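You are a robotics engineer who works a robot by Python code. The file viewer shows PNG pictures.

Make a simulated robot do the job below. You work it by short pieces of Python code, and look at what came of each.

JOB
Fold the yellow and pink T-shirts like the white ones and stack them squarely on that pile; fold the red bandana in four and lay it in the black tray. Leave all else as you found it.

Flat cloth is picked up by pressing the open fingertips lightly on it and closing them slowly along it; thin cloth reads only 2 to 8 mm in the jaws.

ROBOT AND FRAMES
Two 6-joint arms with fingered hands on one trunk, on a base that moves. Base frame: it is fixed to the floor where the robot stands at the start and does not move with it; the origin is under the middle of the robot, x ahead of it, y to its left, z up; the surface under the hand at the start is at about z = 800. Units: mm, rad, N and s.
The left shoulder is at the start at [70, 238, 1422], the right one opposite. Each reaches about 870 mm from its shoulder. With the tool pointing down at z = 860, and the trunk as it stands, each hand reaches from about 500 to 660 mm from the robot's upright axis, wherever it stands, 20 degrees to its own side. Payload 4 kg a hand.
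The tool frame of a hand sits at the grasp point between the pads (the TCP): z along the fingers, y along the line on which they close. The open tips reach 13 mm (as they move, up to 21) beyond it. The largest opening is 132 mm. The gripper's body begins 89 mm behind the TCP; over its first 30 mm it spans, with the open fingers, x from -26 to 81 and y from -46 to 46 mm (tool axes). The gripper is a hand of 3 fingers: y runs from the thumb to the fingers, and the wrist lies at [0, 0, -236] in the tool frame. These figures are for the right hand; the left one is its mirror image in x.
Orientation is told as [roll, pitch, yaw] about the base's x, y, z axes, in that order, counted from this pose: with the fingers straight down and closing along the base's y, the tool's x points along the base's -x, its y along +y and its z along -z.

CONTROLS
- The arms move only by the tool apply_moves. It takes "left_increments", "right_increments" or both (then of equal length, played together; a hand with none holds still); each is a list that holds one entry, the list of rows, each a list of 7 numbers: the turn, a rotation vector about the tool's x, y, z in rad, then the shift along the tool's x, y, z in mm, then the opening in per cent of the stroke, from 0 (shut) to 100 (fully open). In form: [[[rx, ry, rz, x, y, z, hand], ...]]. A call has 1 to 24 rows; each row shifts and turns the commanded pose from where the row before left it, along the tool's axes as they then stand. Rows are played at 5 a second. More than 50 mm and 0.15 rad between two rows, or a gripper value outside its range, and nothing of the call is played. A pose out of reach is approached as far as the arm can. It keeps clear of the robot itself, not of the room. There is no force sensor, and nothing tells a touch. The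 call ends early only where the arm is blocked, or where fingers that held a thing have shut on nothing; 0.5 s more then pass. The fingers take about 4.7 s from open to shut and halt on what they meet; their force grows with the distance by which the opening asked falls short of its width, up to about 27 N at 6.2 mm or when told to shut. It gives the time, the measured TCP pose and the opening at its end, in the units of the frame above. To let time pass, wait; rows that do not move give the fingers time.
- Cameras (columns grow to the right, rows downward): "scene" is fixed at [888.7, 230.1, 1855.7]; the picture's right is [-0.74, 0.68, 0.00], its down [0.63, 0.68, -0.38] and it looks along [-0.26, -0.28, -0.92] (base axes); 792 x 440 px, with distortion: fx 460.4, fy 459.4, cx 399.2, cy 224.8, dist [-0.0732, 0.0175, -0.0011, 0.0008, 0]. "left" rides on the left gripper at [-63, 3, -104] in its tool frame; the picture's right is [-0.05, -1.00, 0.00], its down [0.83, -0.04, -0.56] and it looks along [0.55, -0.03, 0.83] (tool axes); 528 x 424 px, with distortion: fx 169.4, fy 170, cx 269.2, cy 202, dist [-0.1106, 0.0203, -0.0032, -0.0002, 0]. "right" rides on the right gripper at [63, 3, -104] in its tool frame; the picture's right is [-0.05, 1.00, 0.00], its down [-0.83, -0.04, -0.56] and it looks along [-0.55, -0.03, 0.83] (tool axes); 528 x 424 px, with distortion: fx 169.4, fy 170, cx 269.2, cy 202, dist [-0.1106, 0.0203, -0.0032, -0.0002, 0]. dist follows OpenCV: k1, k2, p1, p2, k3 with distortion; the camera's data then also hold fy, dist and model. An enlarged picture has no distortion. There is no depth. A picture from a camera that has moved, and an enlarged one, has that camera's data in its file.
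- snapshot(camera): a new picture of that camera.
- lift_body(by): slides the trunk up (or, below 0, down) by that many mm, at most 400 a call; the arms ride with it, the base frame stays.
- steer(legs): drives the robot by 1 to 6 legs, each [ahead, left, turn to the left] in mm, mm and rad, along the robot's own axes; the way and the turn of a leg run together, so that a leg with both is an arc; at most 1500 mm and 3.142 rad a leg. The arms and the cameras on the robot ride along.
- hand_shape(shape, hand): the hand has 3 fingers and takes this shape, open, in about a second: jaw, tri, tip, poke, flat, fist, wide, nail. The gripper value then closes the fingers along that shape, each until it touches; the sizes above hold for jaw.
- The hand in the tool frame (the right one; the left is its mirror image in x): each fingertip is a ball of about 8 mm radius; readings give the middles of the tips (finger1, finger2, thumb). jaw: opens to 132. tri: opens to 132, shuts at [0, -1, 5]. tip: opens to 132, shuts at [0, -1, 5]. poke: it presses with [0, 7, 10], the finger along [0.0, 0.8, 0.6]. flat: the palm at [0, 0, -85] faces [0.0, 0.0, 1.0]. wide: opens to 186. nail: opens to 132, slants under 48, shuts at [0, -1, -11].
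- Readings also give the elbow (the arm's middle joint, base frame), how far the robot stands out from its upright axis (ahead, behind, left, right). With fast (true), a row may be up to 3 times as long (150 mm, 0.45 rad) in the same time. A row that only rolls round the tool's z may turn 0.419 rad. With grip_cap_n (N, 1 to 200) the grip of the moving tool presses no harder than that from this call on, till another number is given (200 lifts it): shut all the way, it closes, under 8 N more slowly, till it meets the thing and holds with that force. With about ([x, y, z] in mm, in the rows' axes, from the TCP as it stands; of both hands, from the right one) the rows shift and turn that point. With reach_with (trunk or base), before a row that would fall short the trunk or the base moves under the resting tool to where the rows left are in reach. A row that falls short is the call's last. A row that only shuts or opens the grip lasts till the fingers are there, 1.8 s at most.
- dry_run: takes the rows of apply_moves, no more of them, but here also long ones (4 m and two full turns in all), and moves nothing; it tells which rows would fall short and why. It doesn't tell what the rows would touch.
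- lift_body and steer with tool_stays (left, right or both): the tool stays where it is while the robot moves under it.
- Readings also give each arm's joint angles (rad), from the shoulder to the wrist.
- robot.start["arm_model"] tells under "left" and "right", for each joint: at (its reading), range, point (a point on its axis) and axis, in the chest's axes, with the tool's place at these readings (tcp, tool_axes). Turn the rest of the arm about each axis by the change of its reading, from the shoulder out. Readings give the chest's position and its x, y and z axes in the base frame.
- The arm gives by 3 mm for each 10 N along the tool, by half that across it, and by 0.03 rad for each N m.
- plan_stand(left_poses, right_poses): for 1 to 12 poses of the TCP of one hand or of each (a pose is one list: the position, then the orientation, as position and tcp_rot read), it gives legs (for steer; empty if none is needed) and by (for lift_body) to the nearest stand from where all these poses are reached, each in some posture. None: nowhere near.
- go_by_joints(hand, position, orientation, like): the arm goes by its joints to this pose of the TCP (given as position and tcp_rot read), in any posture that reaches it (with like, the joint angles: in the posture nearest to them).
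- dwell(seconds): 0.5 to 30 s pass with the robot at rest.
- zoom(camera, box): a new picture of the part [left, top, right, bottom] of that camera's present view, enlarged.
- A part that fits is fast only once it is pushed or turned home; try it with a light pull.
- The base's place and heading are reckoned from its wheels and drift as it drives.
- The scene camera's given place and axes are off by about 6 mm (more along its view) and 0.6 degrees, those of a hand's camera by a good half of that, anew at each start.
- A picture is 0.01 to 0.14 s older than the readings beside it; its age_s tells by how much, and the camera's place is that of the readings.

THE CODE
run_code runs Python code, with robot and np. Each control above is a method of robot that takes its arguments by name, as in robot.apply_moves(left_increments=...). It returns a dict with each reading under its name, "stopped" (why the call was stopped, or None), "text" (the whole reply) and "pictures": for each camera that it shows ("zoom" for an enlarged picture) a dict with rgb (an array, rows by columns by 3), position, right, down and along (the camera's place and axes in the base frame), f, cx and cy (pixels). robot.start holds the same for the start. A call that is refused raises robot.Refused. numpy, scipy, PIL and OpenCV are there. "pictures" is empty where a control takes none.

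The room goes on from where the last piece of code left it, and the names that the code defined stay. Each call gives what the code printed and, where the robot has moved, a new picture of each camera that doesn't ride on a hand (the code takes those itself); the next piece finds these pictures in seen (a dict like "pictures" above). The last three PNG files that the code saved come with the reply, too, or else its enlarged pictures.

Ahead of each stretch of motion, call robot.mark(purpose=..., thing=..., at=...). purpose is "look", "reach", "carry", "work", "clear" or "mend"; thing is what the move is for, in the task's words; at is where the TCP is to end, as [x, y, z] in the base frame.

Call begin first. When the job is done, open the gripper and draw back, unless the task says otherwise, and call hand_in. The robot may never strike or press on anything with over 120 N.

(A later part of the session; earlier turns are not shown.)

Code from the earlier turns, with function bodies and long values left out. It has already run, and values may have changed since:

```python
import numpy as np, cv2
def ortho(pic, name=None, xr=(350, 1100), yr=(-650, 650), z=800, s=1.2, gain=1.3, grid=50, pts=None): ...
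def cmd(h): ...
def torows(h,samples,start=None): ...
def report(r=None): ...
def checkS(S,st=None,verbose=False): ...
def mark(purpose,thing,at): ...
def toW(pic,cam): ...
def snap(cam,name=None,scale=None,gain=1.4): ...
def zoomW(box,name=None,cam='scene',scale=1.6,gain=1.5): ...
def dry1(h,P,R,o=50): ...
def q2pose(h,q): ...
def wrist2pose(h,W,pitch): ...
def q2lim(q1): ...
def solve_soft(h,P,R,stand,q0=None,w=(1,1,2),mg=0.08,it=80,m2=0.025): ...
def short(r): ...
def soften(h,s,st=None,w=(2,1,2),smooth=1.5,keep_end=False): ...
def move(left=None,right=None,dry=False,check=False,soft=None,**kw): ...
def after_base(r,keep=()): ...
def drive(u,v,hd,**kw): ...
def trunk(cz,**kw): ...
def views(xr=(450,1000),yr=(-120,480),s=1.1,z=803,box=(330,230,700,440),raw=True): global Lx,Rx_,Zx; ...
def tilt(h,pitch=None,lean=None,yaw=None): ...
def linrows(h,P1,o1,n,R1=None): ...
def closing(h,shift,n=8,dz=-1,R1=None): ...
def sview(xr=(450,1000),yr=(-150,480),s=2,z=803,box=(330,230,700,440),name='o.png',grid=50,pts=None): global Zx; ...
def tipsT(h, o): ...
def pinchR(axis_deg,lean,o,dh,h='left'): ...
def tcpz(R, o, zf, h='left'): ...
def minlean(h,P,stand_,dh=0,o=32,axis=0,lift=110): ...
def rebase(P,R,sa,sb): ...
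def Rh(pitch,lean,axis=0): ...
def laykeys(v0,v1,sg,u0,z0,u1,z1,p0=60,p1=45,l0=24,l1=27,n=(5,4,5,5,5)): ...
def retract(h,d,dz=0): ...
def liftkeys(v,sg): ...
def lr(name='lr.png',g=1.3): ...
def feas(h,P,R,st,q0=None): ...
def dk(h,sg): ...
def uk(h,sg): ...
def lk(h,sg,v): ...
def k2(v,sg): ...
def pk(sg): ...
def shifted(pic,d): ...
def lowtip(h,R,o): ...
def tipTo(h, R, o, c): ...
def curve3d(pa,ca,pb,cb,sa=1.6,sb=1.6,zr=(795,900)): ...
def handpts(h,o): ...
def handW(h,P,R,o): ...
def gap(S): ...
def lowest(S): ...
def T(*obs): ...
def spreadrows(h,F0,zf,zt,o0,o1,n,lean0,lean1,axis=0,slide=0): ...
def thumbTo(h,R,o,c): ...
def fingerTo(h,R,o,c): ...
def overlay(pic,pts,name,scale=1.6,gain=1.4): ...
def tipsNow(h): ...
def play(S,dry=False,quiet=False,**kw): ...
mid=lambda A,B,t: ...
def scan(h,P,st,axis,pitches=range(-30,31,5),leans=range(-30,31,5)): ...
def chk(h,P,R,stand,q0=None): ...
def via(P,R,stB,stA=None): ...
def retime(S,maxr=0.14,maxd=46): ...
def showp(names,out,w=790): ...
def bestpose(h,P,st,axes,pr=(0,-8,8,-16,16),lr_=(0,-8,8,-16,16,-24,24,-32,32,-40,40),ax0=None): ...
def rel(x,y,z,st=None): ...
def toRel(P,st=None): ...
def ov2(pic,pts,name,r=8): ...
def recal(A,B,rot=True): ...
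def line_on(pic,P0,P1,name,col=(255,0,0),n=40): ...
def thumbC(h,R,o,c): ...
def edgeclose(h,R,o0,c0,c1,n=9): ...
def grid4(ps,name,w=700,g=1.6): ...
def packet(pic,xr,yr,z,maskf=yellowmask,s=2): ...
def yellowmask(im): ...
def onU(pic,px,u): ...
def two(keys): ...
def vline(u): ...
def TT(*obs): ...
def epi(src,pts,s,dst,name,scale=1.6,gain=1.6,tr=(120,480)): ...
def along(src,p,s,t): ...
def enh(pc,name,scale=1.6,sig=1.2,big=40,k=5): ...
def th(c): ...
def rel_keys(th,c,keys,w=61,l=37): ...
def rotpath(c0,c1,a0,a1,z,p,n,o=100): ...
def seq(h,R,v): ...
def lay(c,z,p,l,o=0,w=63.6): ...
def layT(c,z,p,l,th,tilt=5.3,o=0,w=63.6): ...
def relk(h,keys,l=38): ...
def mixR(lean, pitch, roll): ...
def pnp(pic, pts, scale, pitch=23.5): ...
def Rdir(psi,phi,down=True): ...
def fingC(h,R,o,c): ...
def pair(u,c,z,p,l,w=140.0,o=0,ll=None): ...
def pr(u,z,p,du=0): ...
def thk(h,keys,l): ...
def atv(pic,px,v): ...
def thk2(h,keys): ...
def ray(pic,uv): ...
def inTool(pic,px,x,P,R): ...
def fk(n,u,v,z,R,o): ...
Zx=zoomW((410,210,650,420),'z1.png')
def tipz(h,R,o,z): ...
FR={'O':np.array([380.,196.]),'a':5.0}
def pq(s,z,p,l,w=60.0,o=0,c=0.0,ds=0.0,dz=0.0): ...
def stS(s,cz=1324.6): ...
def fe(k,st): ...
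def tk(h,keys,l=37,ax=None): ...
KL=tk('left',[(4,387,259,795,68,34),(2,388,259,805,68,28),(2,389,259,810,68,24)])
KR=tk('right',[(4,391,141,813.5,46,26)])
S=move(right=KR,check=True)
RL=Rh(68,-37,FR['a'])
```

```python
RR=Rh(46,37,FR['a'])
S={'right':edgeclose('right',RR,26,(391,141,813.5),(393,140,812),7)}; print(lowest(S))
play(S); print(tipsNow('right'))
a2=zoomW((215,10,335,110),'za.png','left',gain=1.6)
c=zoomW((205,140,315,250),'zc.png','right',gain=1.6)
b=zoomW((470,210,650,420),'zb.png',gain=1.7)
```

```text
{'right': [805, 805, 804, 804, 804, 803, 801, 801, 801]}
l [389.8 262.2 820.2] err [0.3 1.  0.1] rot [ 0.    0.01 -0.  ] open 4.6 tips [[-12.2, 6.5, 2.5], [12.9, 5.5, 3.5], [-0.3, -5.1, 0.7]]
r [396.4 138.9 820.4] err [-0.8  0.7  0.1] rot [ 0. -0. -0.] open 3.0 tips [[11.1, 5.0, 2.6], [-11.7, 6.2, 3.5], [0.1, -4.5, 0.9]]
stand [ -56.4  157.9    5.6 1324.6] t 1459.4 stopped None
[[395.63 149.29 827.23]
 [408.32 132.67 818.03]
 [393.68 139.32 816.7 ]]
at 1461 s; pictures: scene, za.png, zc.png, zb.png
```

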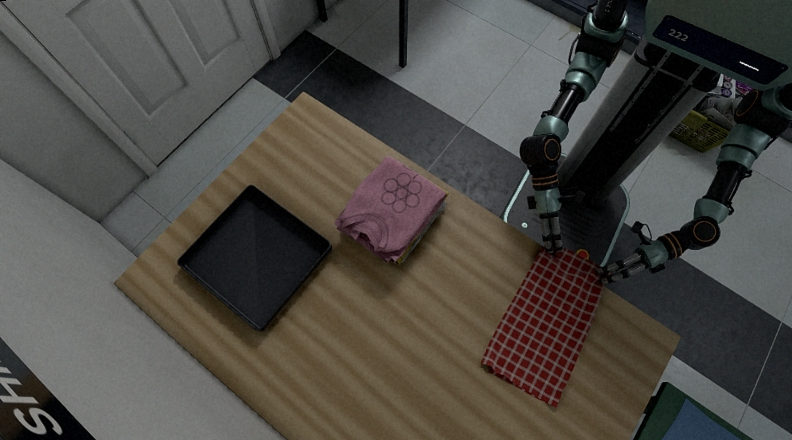

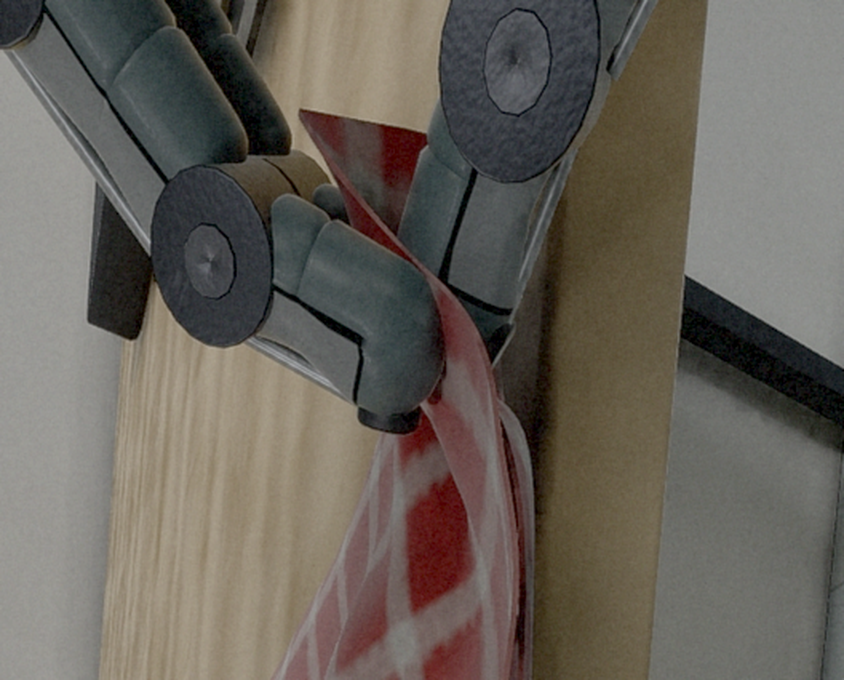

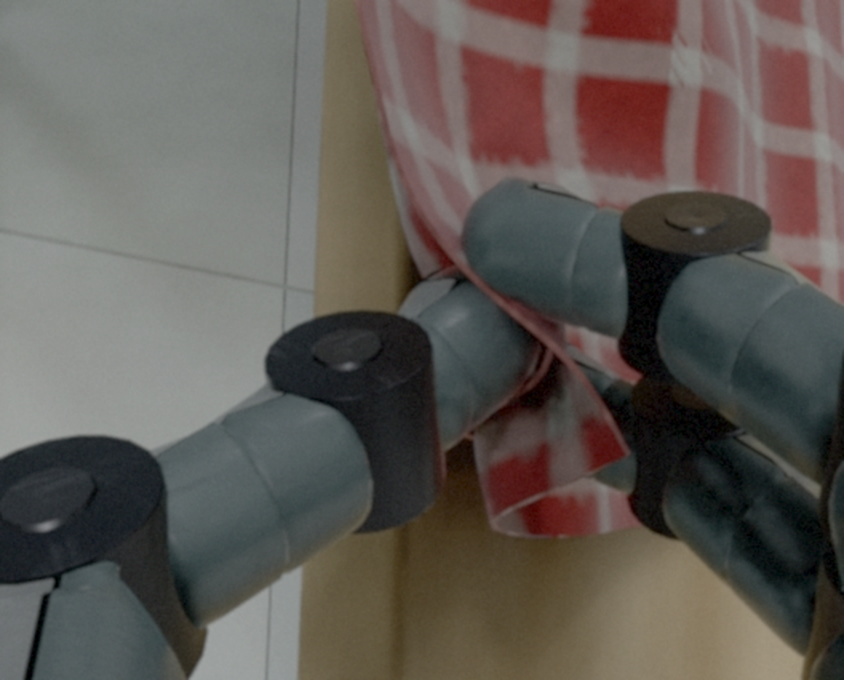

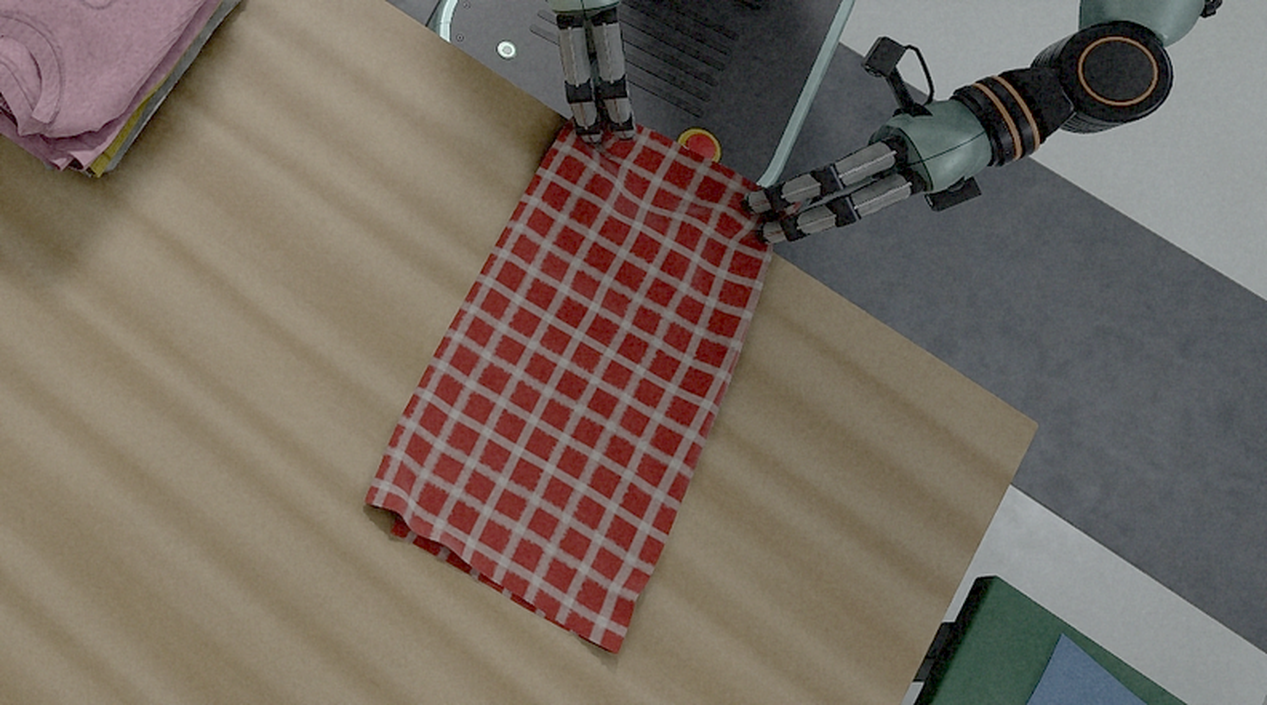

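```python
ortho(b,'ob.png',xr=(360,760),yr=(80,350),z=804,s=3.0,gain=1.6,grid=20); print(cmd('left')[0],cmd('right')[0])
```

```text
[389.4  261.21 820.14] [397.15 138.19 820.26]
at 1461 s; pictures: ob.png
```

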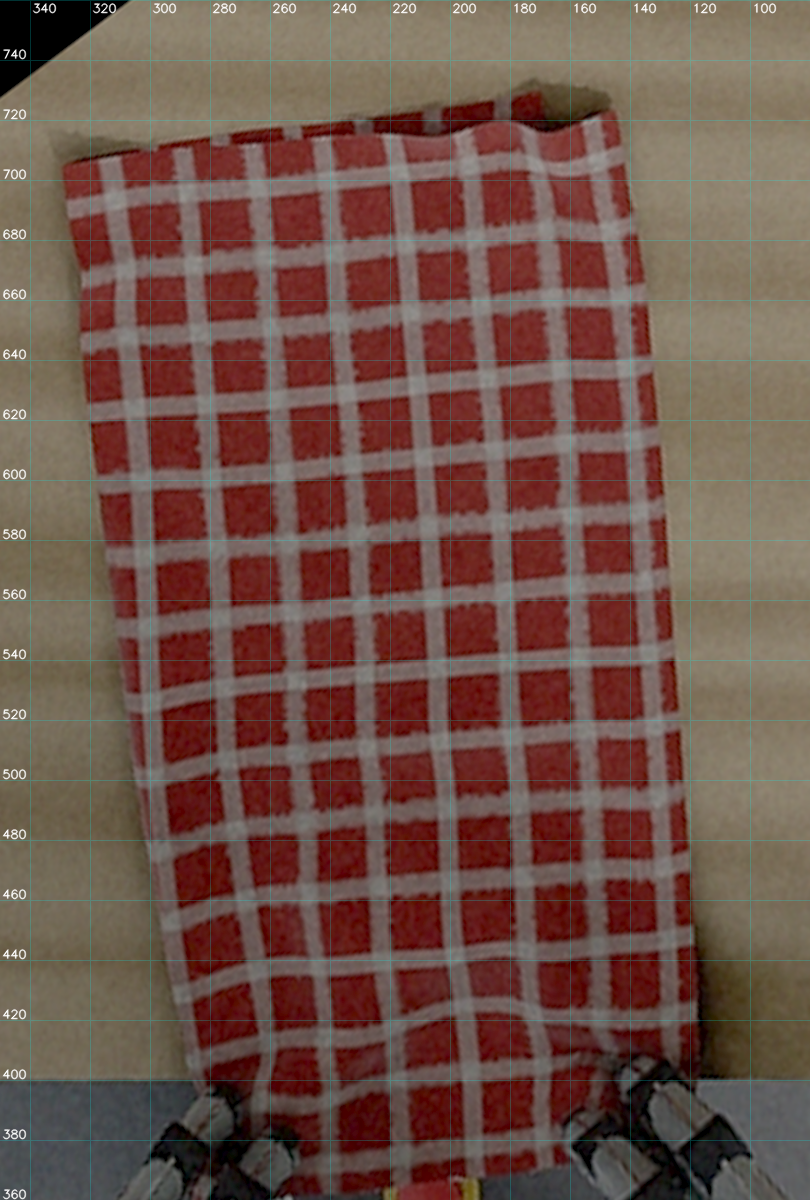

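```python
FR={'O':np.array([539.5,218.]),'a':5.5}
k1=pq(-125,845,48,38,w=62,c=-4); k2=pq(-70,895,38,42,w=62.5,c=-4); k3=pq(-2,960,24,46,w=63,c=-3)
S=move(**two([(5,k1),(6,k2),(7,k3)]),soft=True,check=True); print(gap(S))
mark('work','red bandana: second fold',k3['left'][0])
play(S)
views(xr=(360,780),yr=(40,400),s=1.6,z=805,box=(450,220,660,430),raw=False); lr()
```

```text
left rows 18 max step 16.5 0.087 max dq 0.2 margin (np.float64(0.04), 2, [-0.31, -0.12, 0.0, 1.74, 0.95, -0.79, -0.91])
right rows 18 max step 16.5 0.045 max dq 0.07 margin (np.float64(0.05), 0, [-0.3, -0.11, 0.0, 1.78, 0.78, -0.91, -0.66])
[82, 82, 82, 83, 83, 83, 83, 84, 84, 84, 84, 85, 85, 85, 86, 86, 86, 86]
l [532.5 278.8 960.1] err [0.7 1.2 0.1] rot [-0. -0.  0.] open 4.6 tips [[-12.2, 6.5, 2.5], [12.9, 5.5, 3.5], [-0.3, -5.1, 0.7]]
r [543.4 152.9 959.4] err [-0.5  0.8 -0.6] rot [-0.  0. -0.] open 2.7 tips [[11.1, 5.0, 2.6], [-11.7, 6.2, 3.5], [-0.7, -3.8, 0.7]]
stand [ -56.4  157.9    5.6 1324.5] t 1464.9 stopped None
at 1465 s; pictures: scene, z1.png, o.png, lr.png
```

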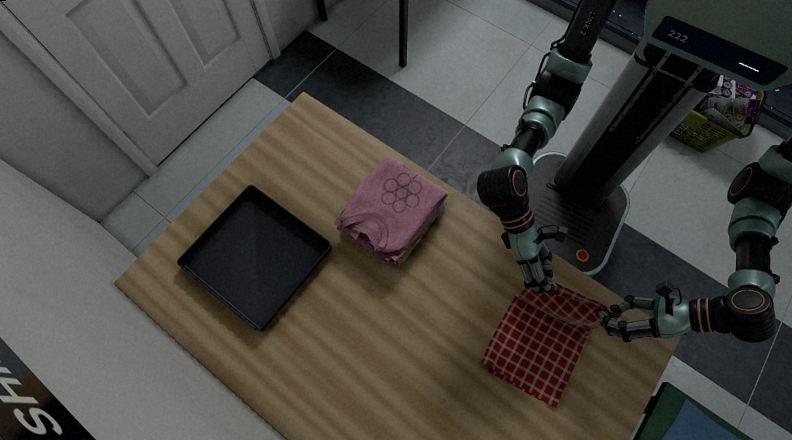

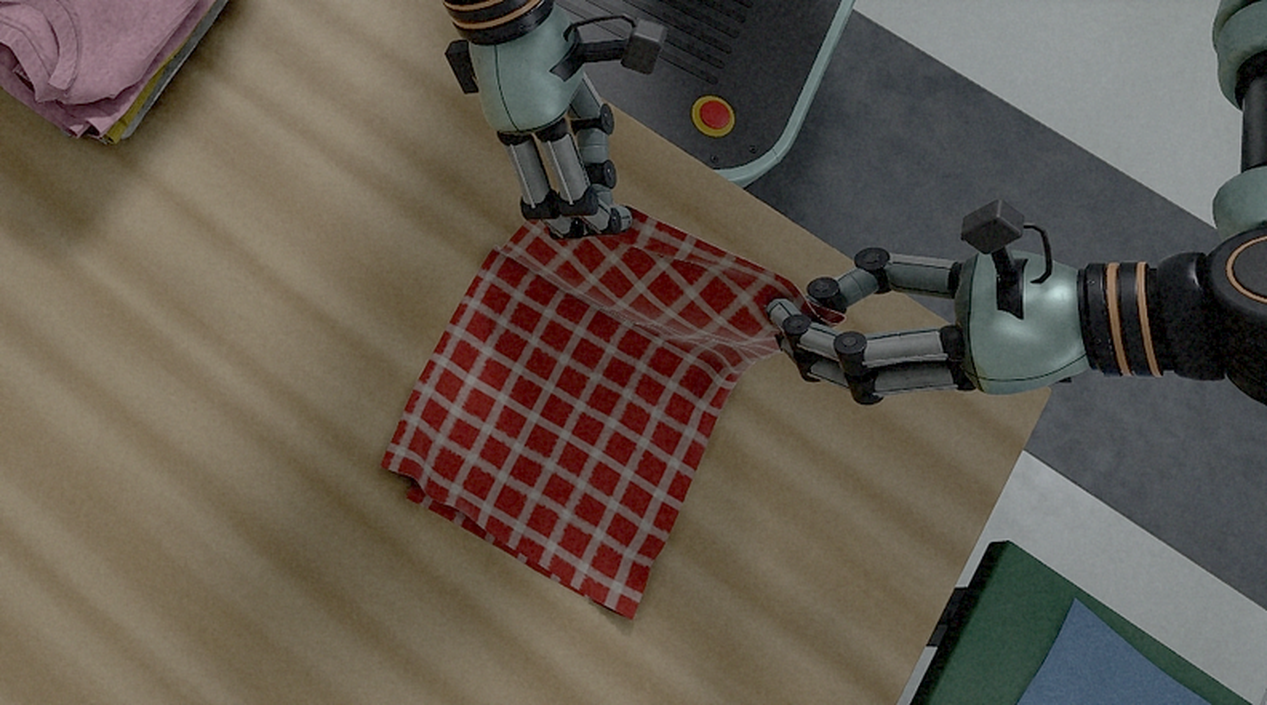

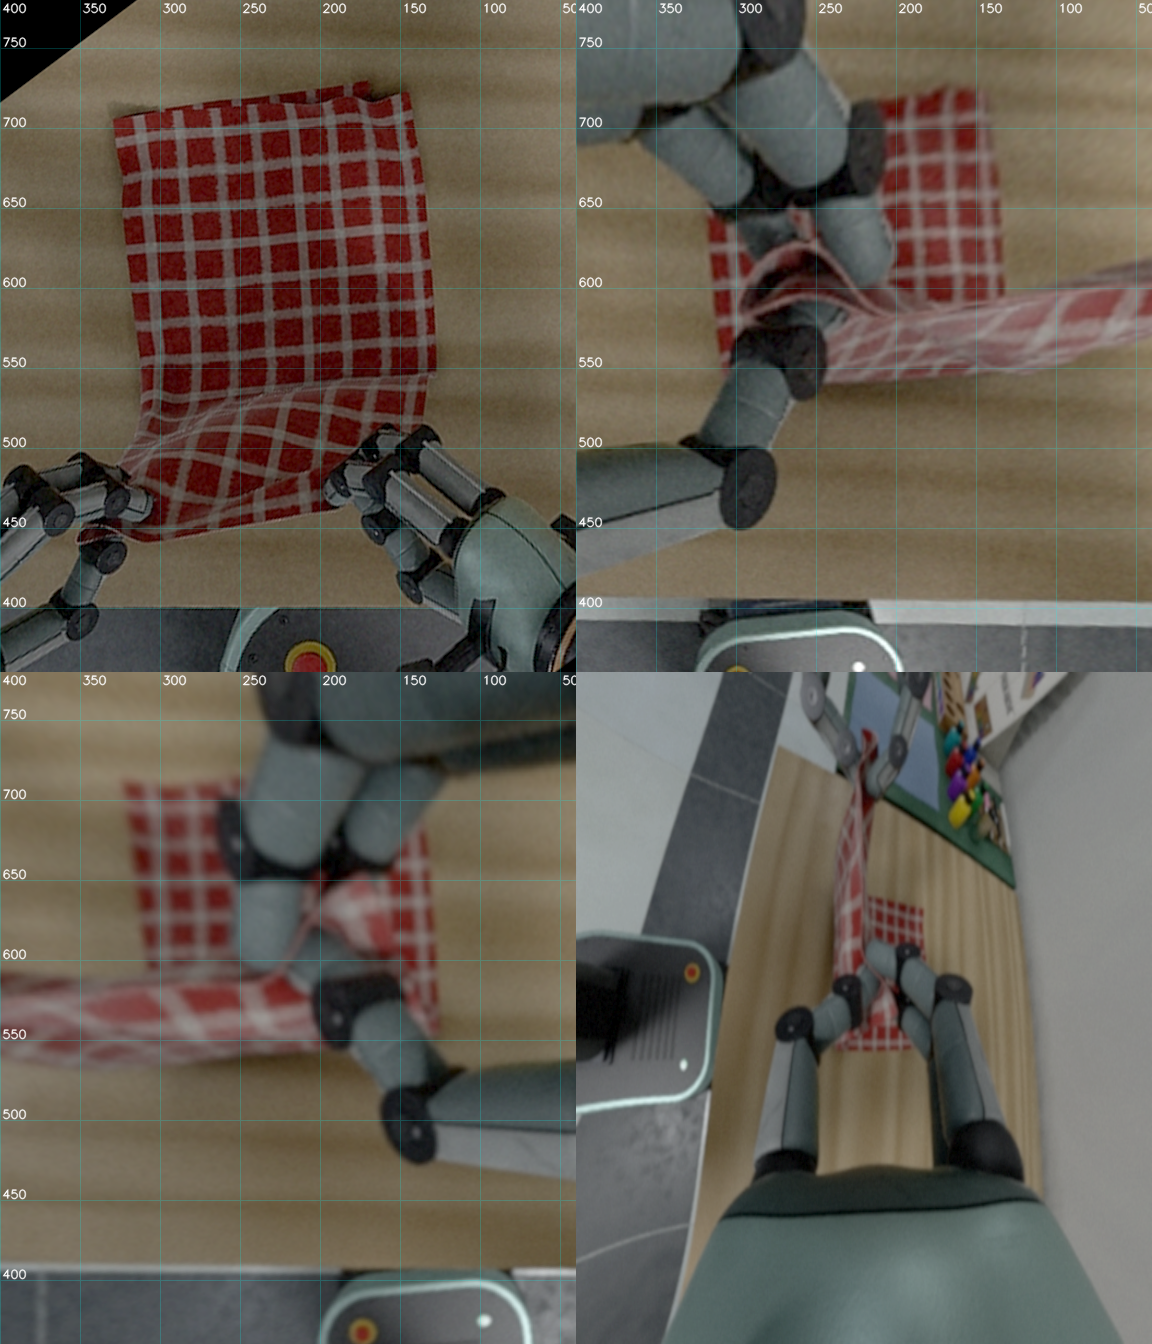

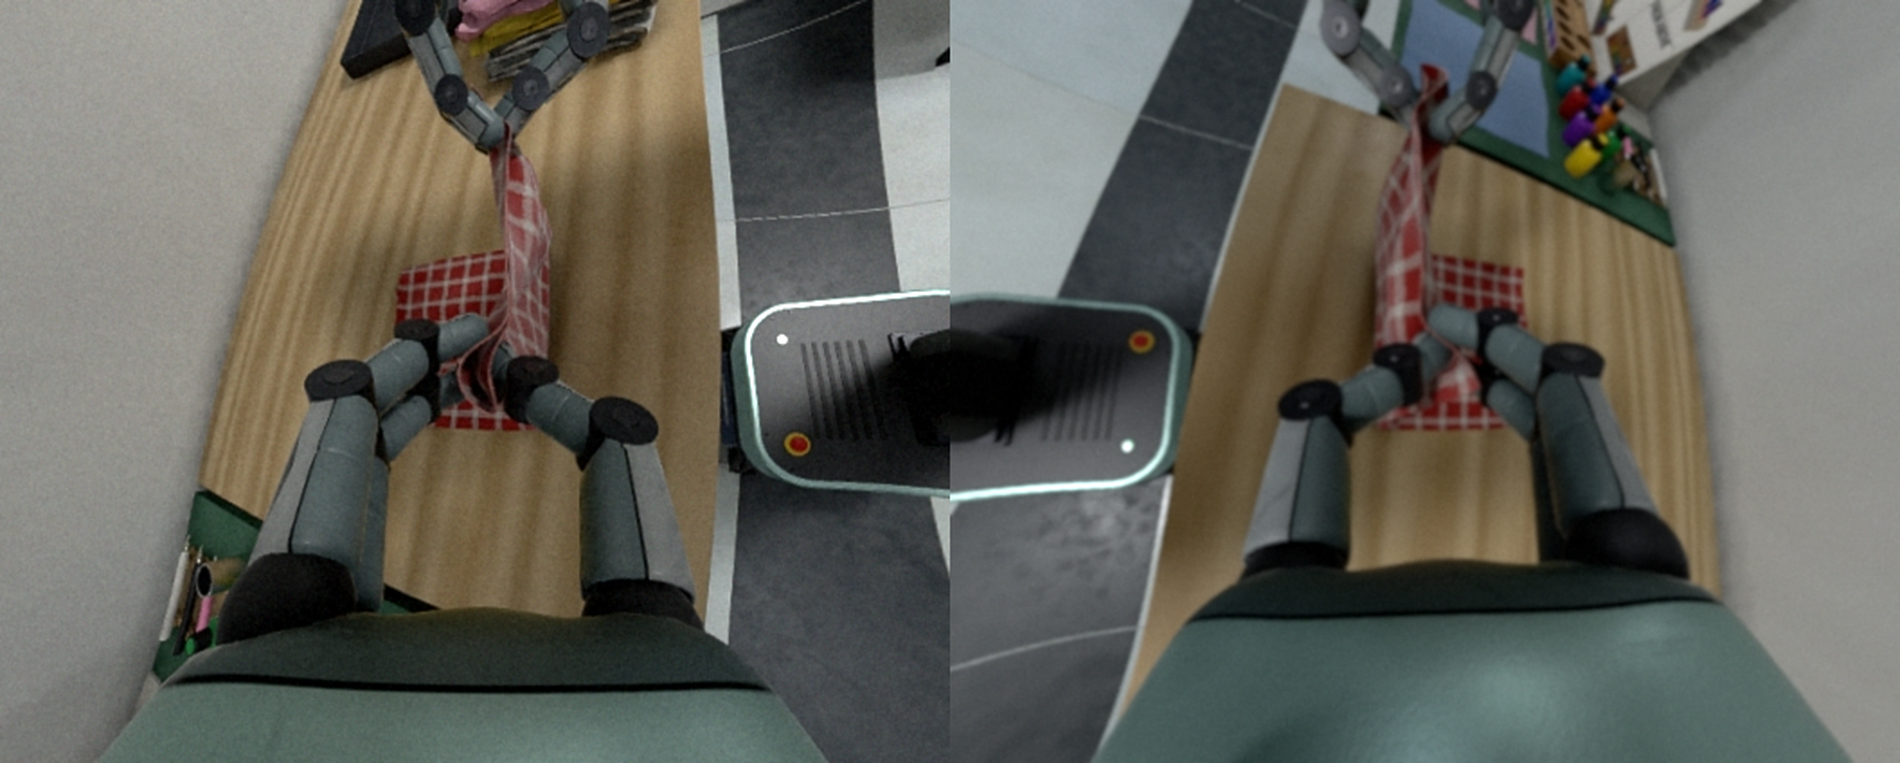

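```python
q=stS(-385); print(q)
st=q; print([fe(k,st) for k in (pq(-2,960,24,46,w=63,c=-3),pq(60,905,8,43,w=63,c=-3),pq(115,858,-8,38,w=63,c=-2),pq(156,834,-20,33,w=63,c=-2))])
drive(q[0],q[1],q[2],tool_stays='both')
views(xr=(360,780),yr=(40,400),s=1.6,z=805,box=(450,220,660,430),raw=False)
overlay(Zx,list(tipsNow('left'))+list(tipsNow('right')),'ov.png')
```

```text
[np.float64(156.27246362863616), np.float64(181.09938527971377), 5.5, 1324.6]
[1, 1, 1, 1]
l [535.6 276.9 960.2] err [0. 0. 0.] rot [0. 0. 0.] open 4.6 tips [[-12.2, 6.5, 2.5], [12.9, 5.5, 3.5], [-0.3, -5.1, 0.7]]
r [546.5 151.4 960. ] err [0. 0. 0.] rot [0. 0. 0.] open 2.7 tips [[11.7, 3.1, 3.6], [-11.7, 6.2, 3.5], [-0.7, -3.8, 0.7]]
stand [ 159.4  176.7    5.5 1324.6] t 1471.5 stopped None
at 1472 s; pictures: scene, z1.png, o.png, ov.png
```

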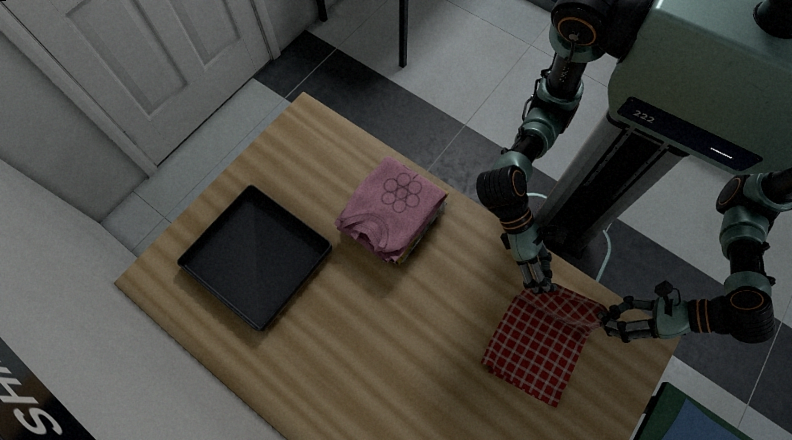

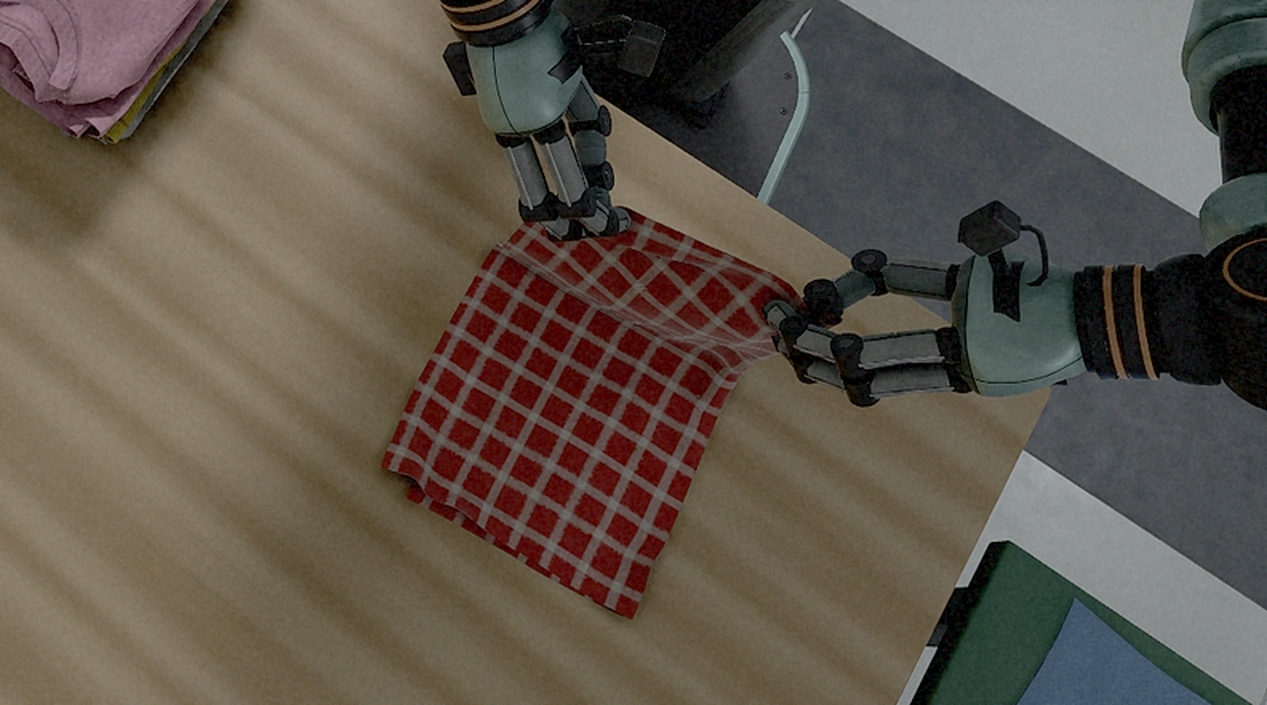

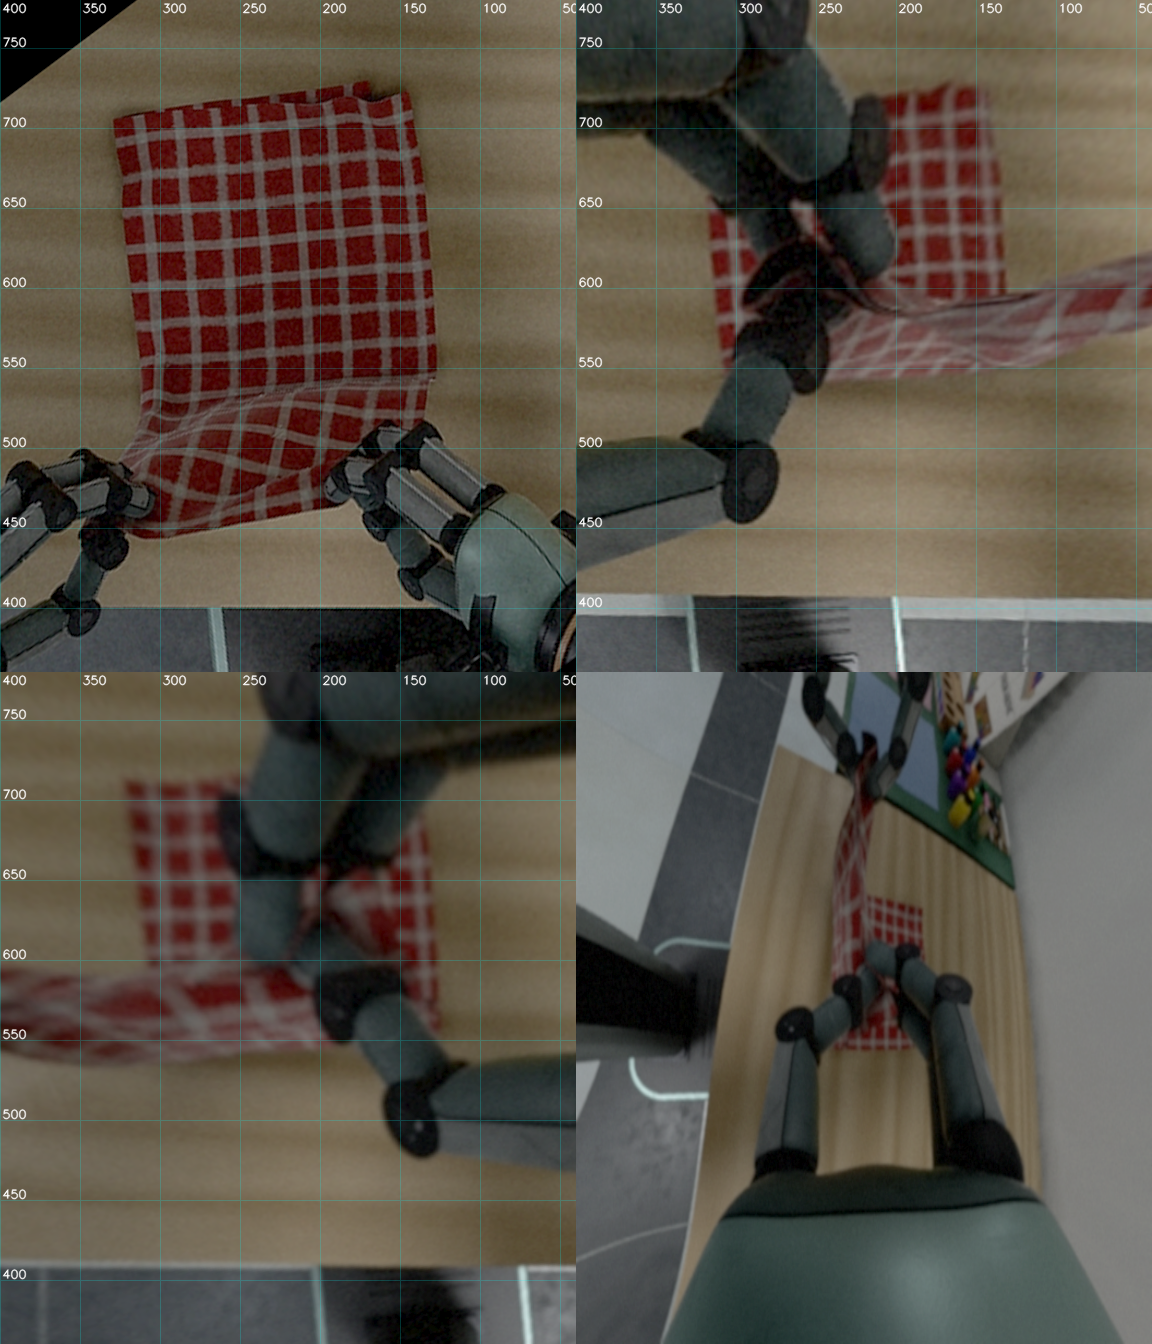

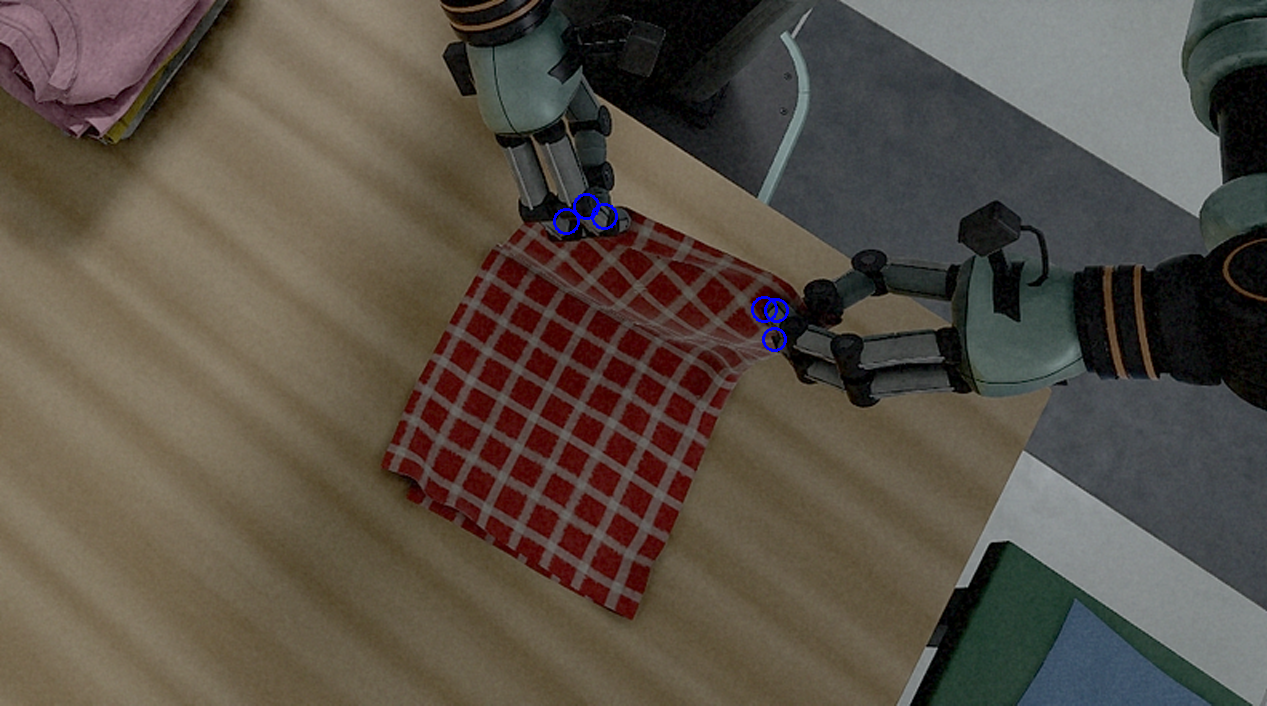

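```python
k1=pq(55,906,10,44,w=63,c=-4); k2=pq(110,861,-6,39,w=63,c=-5)
S=move(**two([(7,k1),(7,k2)]),soft=True,check=True); print(gap(S),lowest(S))
mark('work','red bandana: second fold',k2['left'][0])
play(S)
views(xr=(460,780),yr=(60,400),s=1.9,z=808,box=(450,260,640,430),raw=False); lr()
```

```text
left rows 14 max step 13.0 0.052 max dq 0.08 margin (np.float64(0.1), 13, [0.31, -0.06, 0.0, 1.4, 0.63, -1.75, 0.16])
right rows 14 max step 13.1 0.052 max dq 0.08 margin (np.float64(0.1), 13, [0.31, -0.06, 0.0, 1.4, 0.63, -1.75, 0.16])
[86, 86, 86, 86, 86, 86, 86, 86, 86, 85, 85, 85, 85, 85] {'left': [940, 934, 925, 916, 906, 896, 888, 880, 872, 864, 856, 849, 844, 840], 'right': [940, 934, 925, 916, 906, 896, 888, 880, 872, 864, 856, 849, 844, 840]}
l [644.  286.6 860.5] err [ 0.6  0.3 -0.5] rot [-0.01  0.   -0.  ] open 4.6 tips [[-12.2, 6.5, 2.5], [12.9, 5.5, 3.5], [-0.3, -5.1, 0.7]]
r [656.1 160.6 860.9] err [ 0.6 -0.3 -0.1] rot [-0. -0. -0.] open 2.4 tips [[11.5, 3.1, 3.5], [-12.2, 4.4, 3.3], [-0.4, -2.4, -0.2]]
stand [ 159.3  176.8    5.5 1324.5] t 1474.9 stopped None
at 1475 s; pictures: scene, z1.png, o.png, lr.png
```

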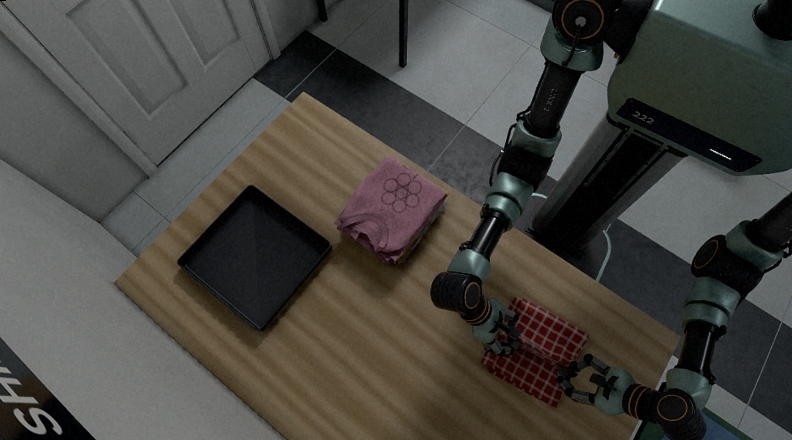

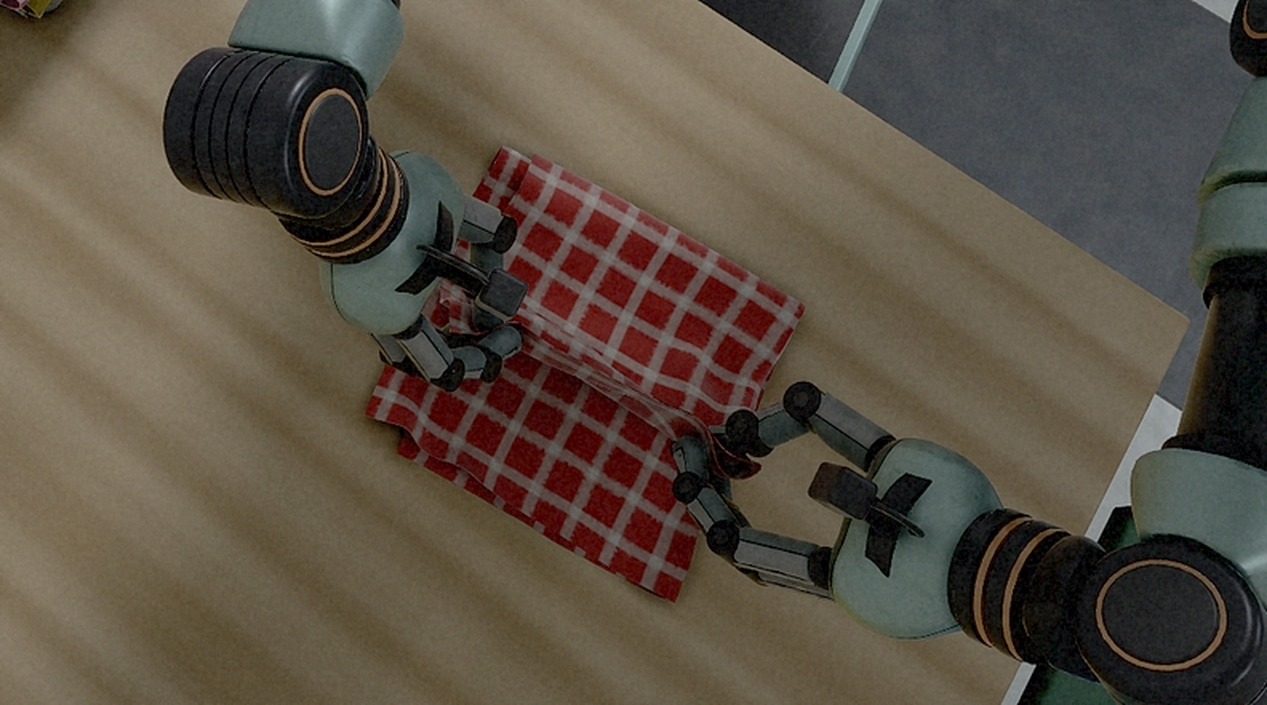

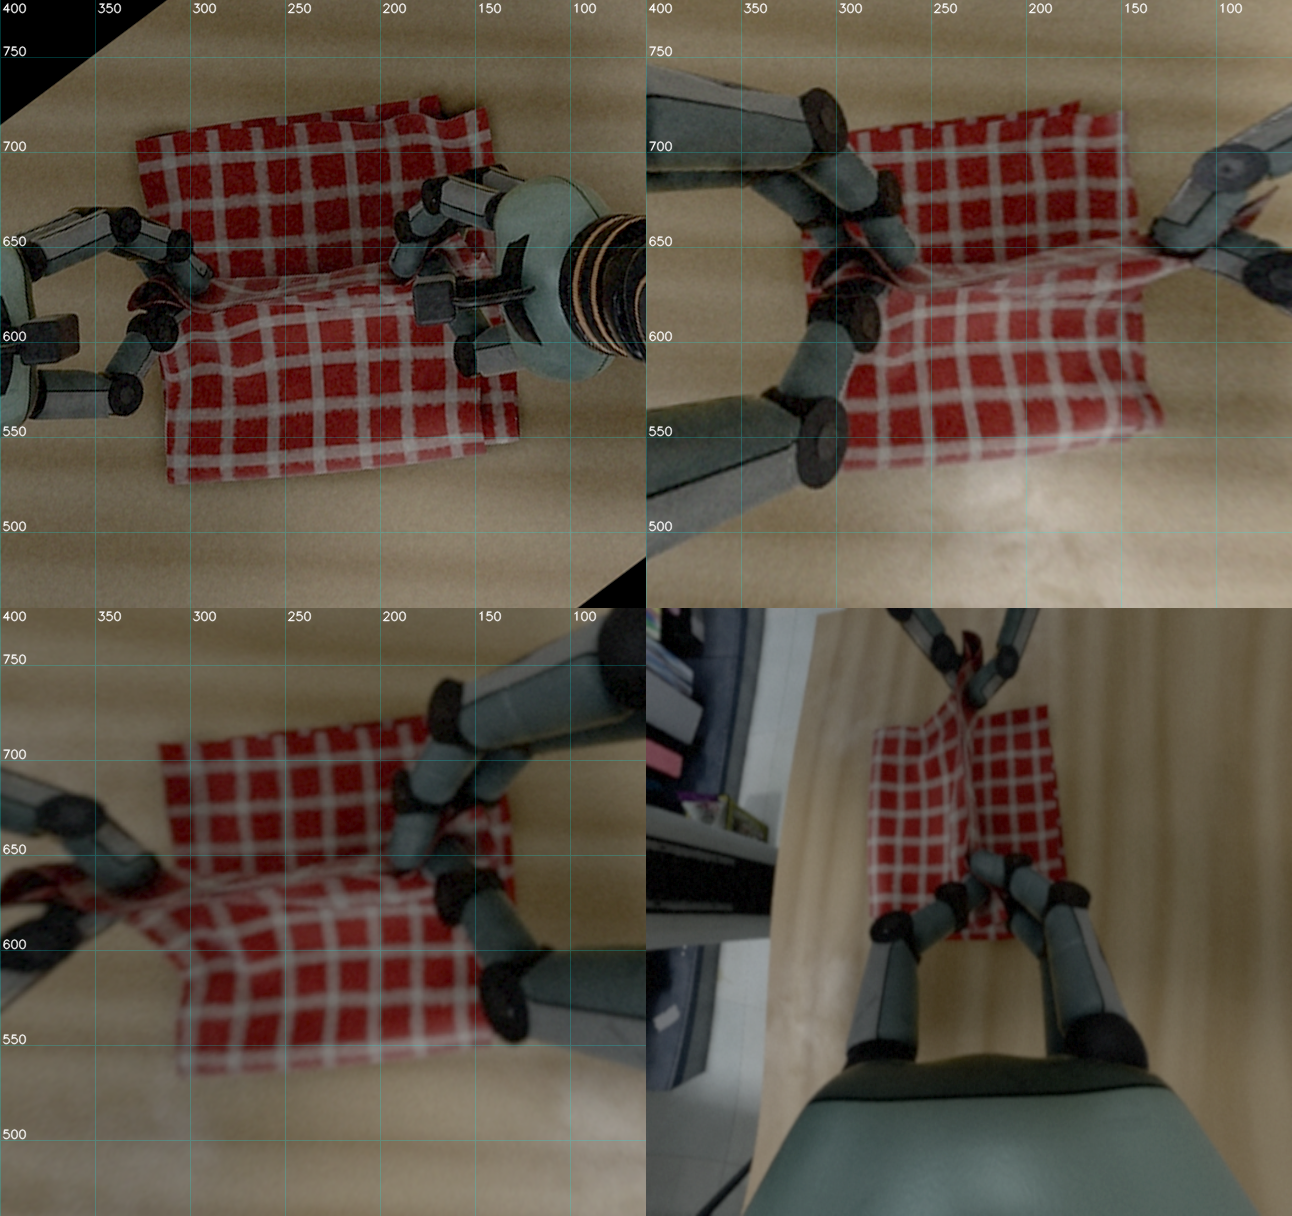

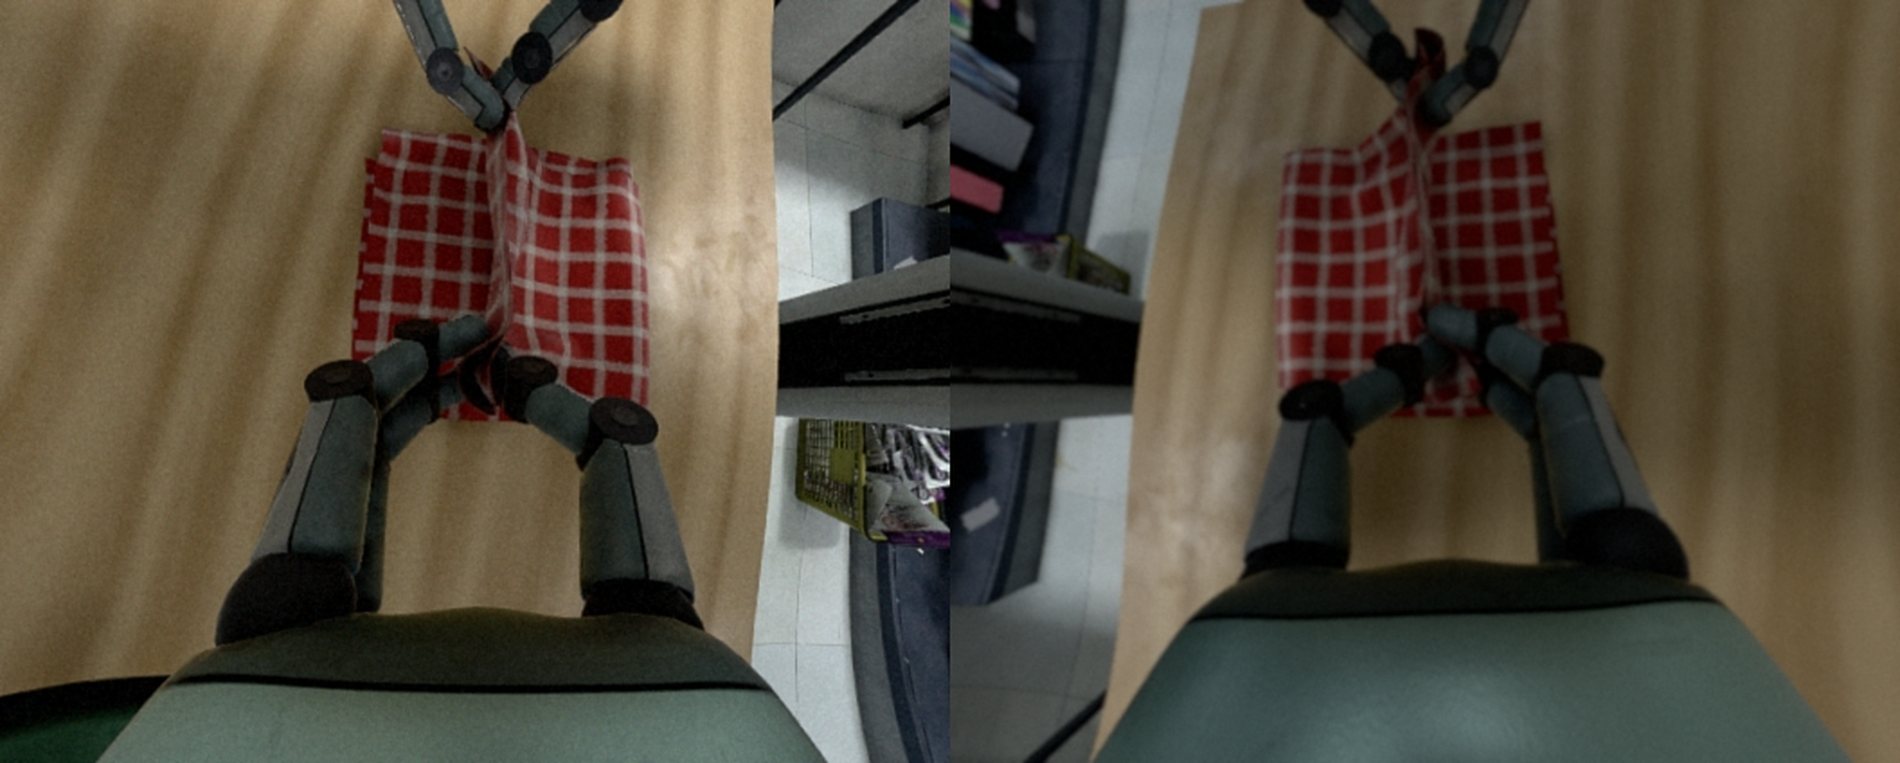

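```python
a=zoomW((245,40,375,245),'za.png','left',gain=1.7)
c=zoomW((170,30,300,240),'zc.png','right',gain=1.7)
b=zoomW((500,290,600,375),'zb.png',gain=1.8)
```

```text
at 1475 s; pictures: za.png, zc.png, zb.png
```

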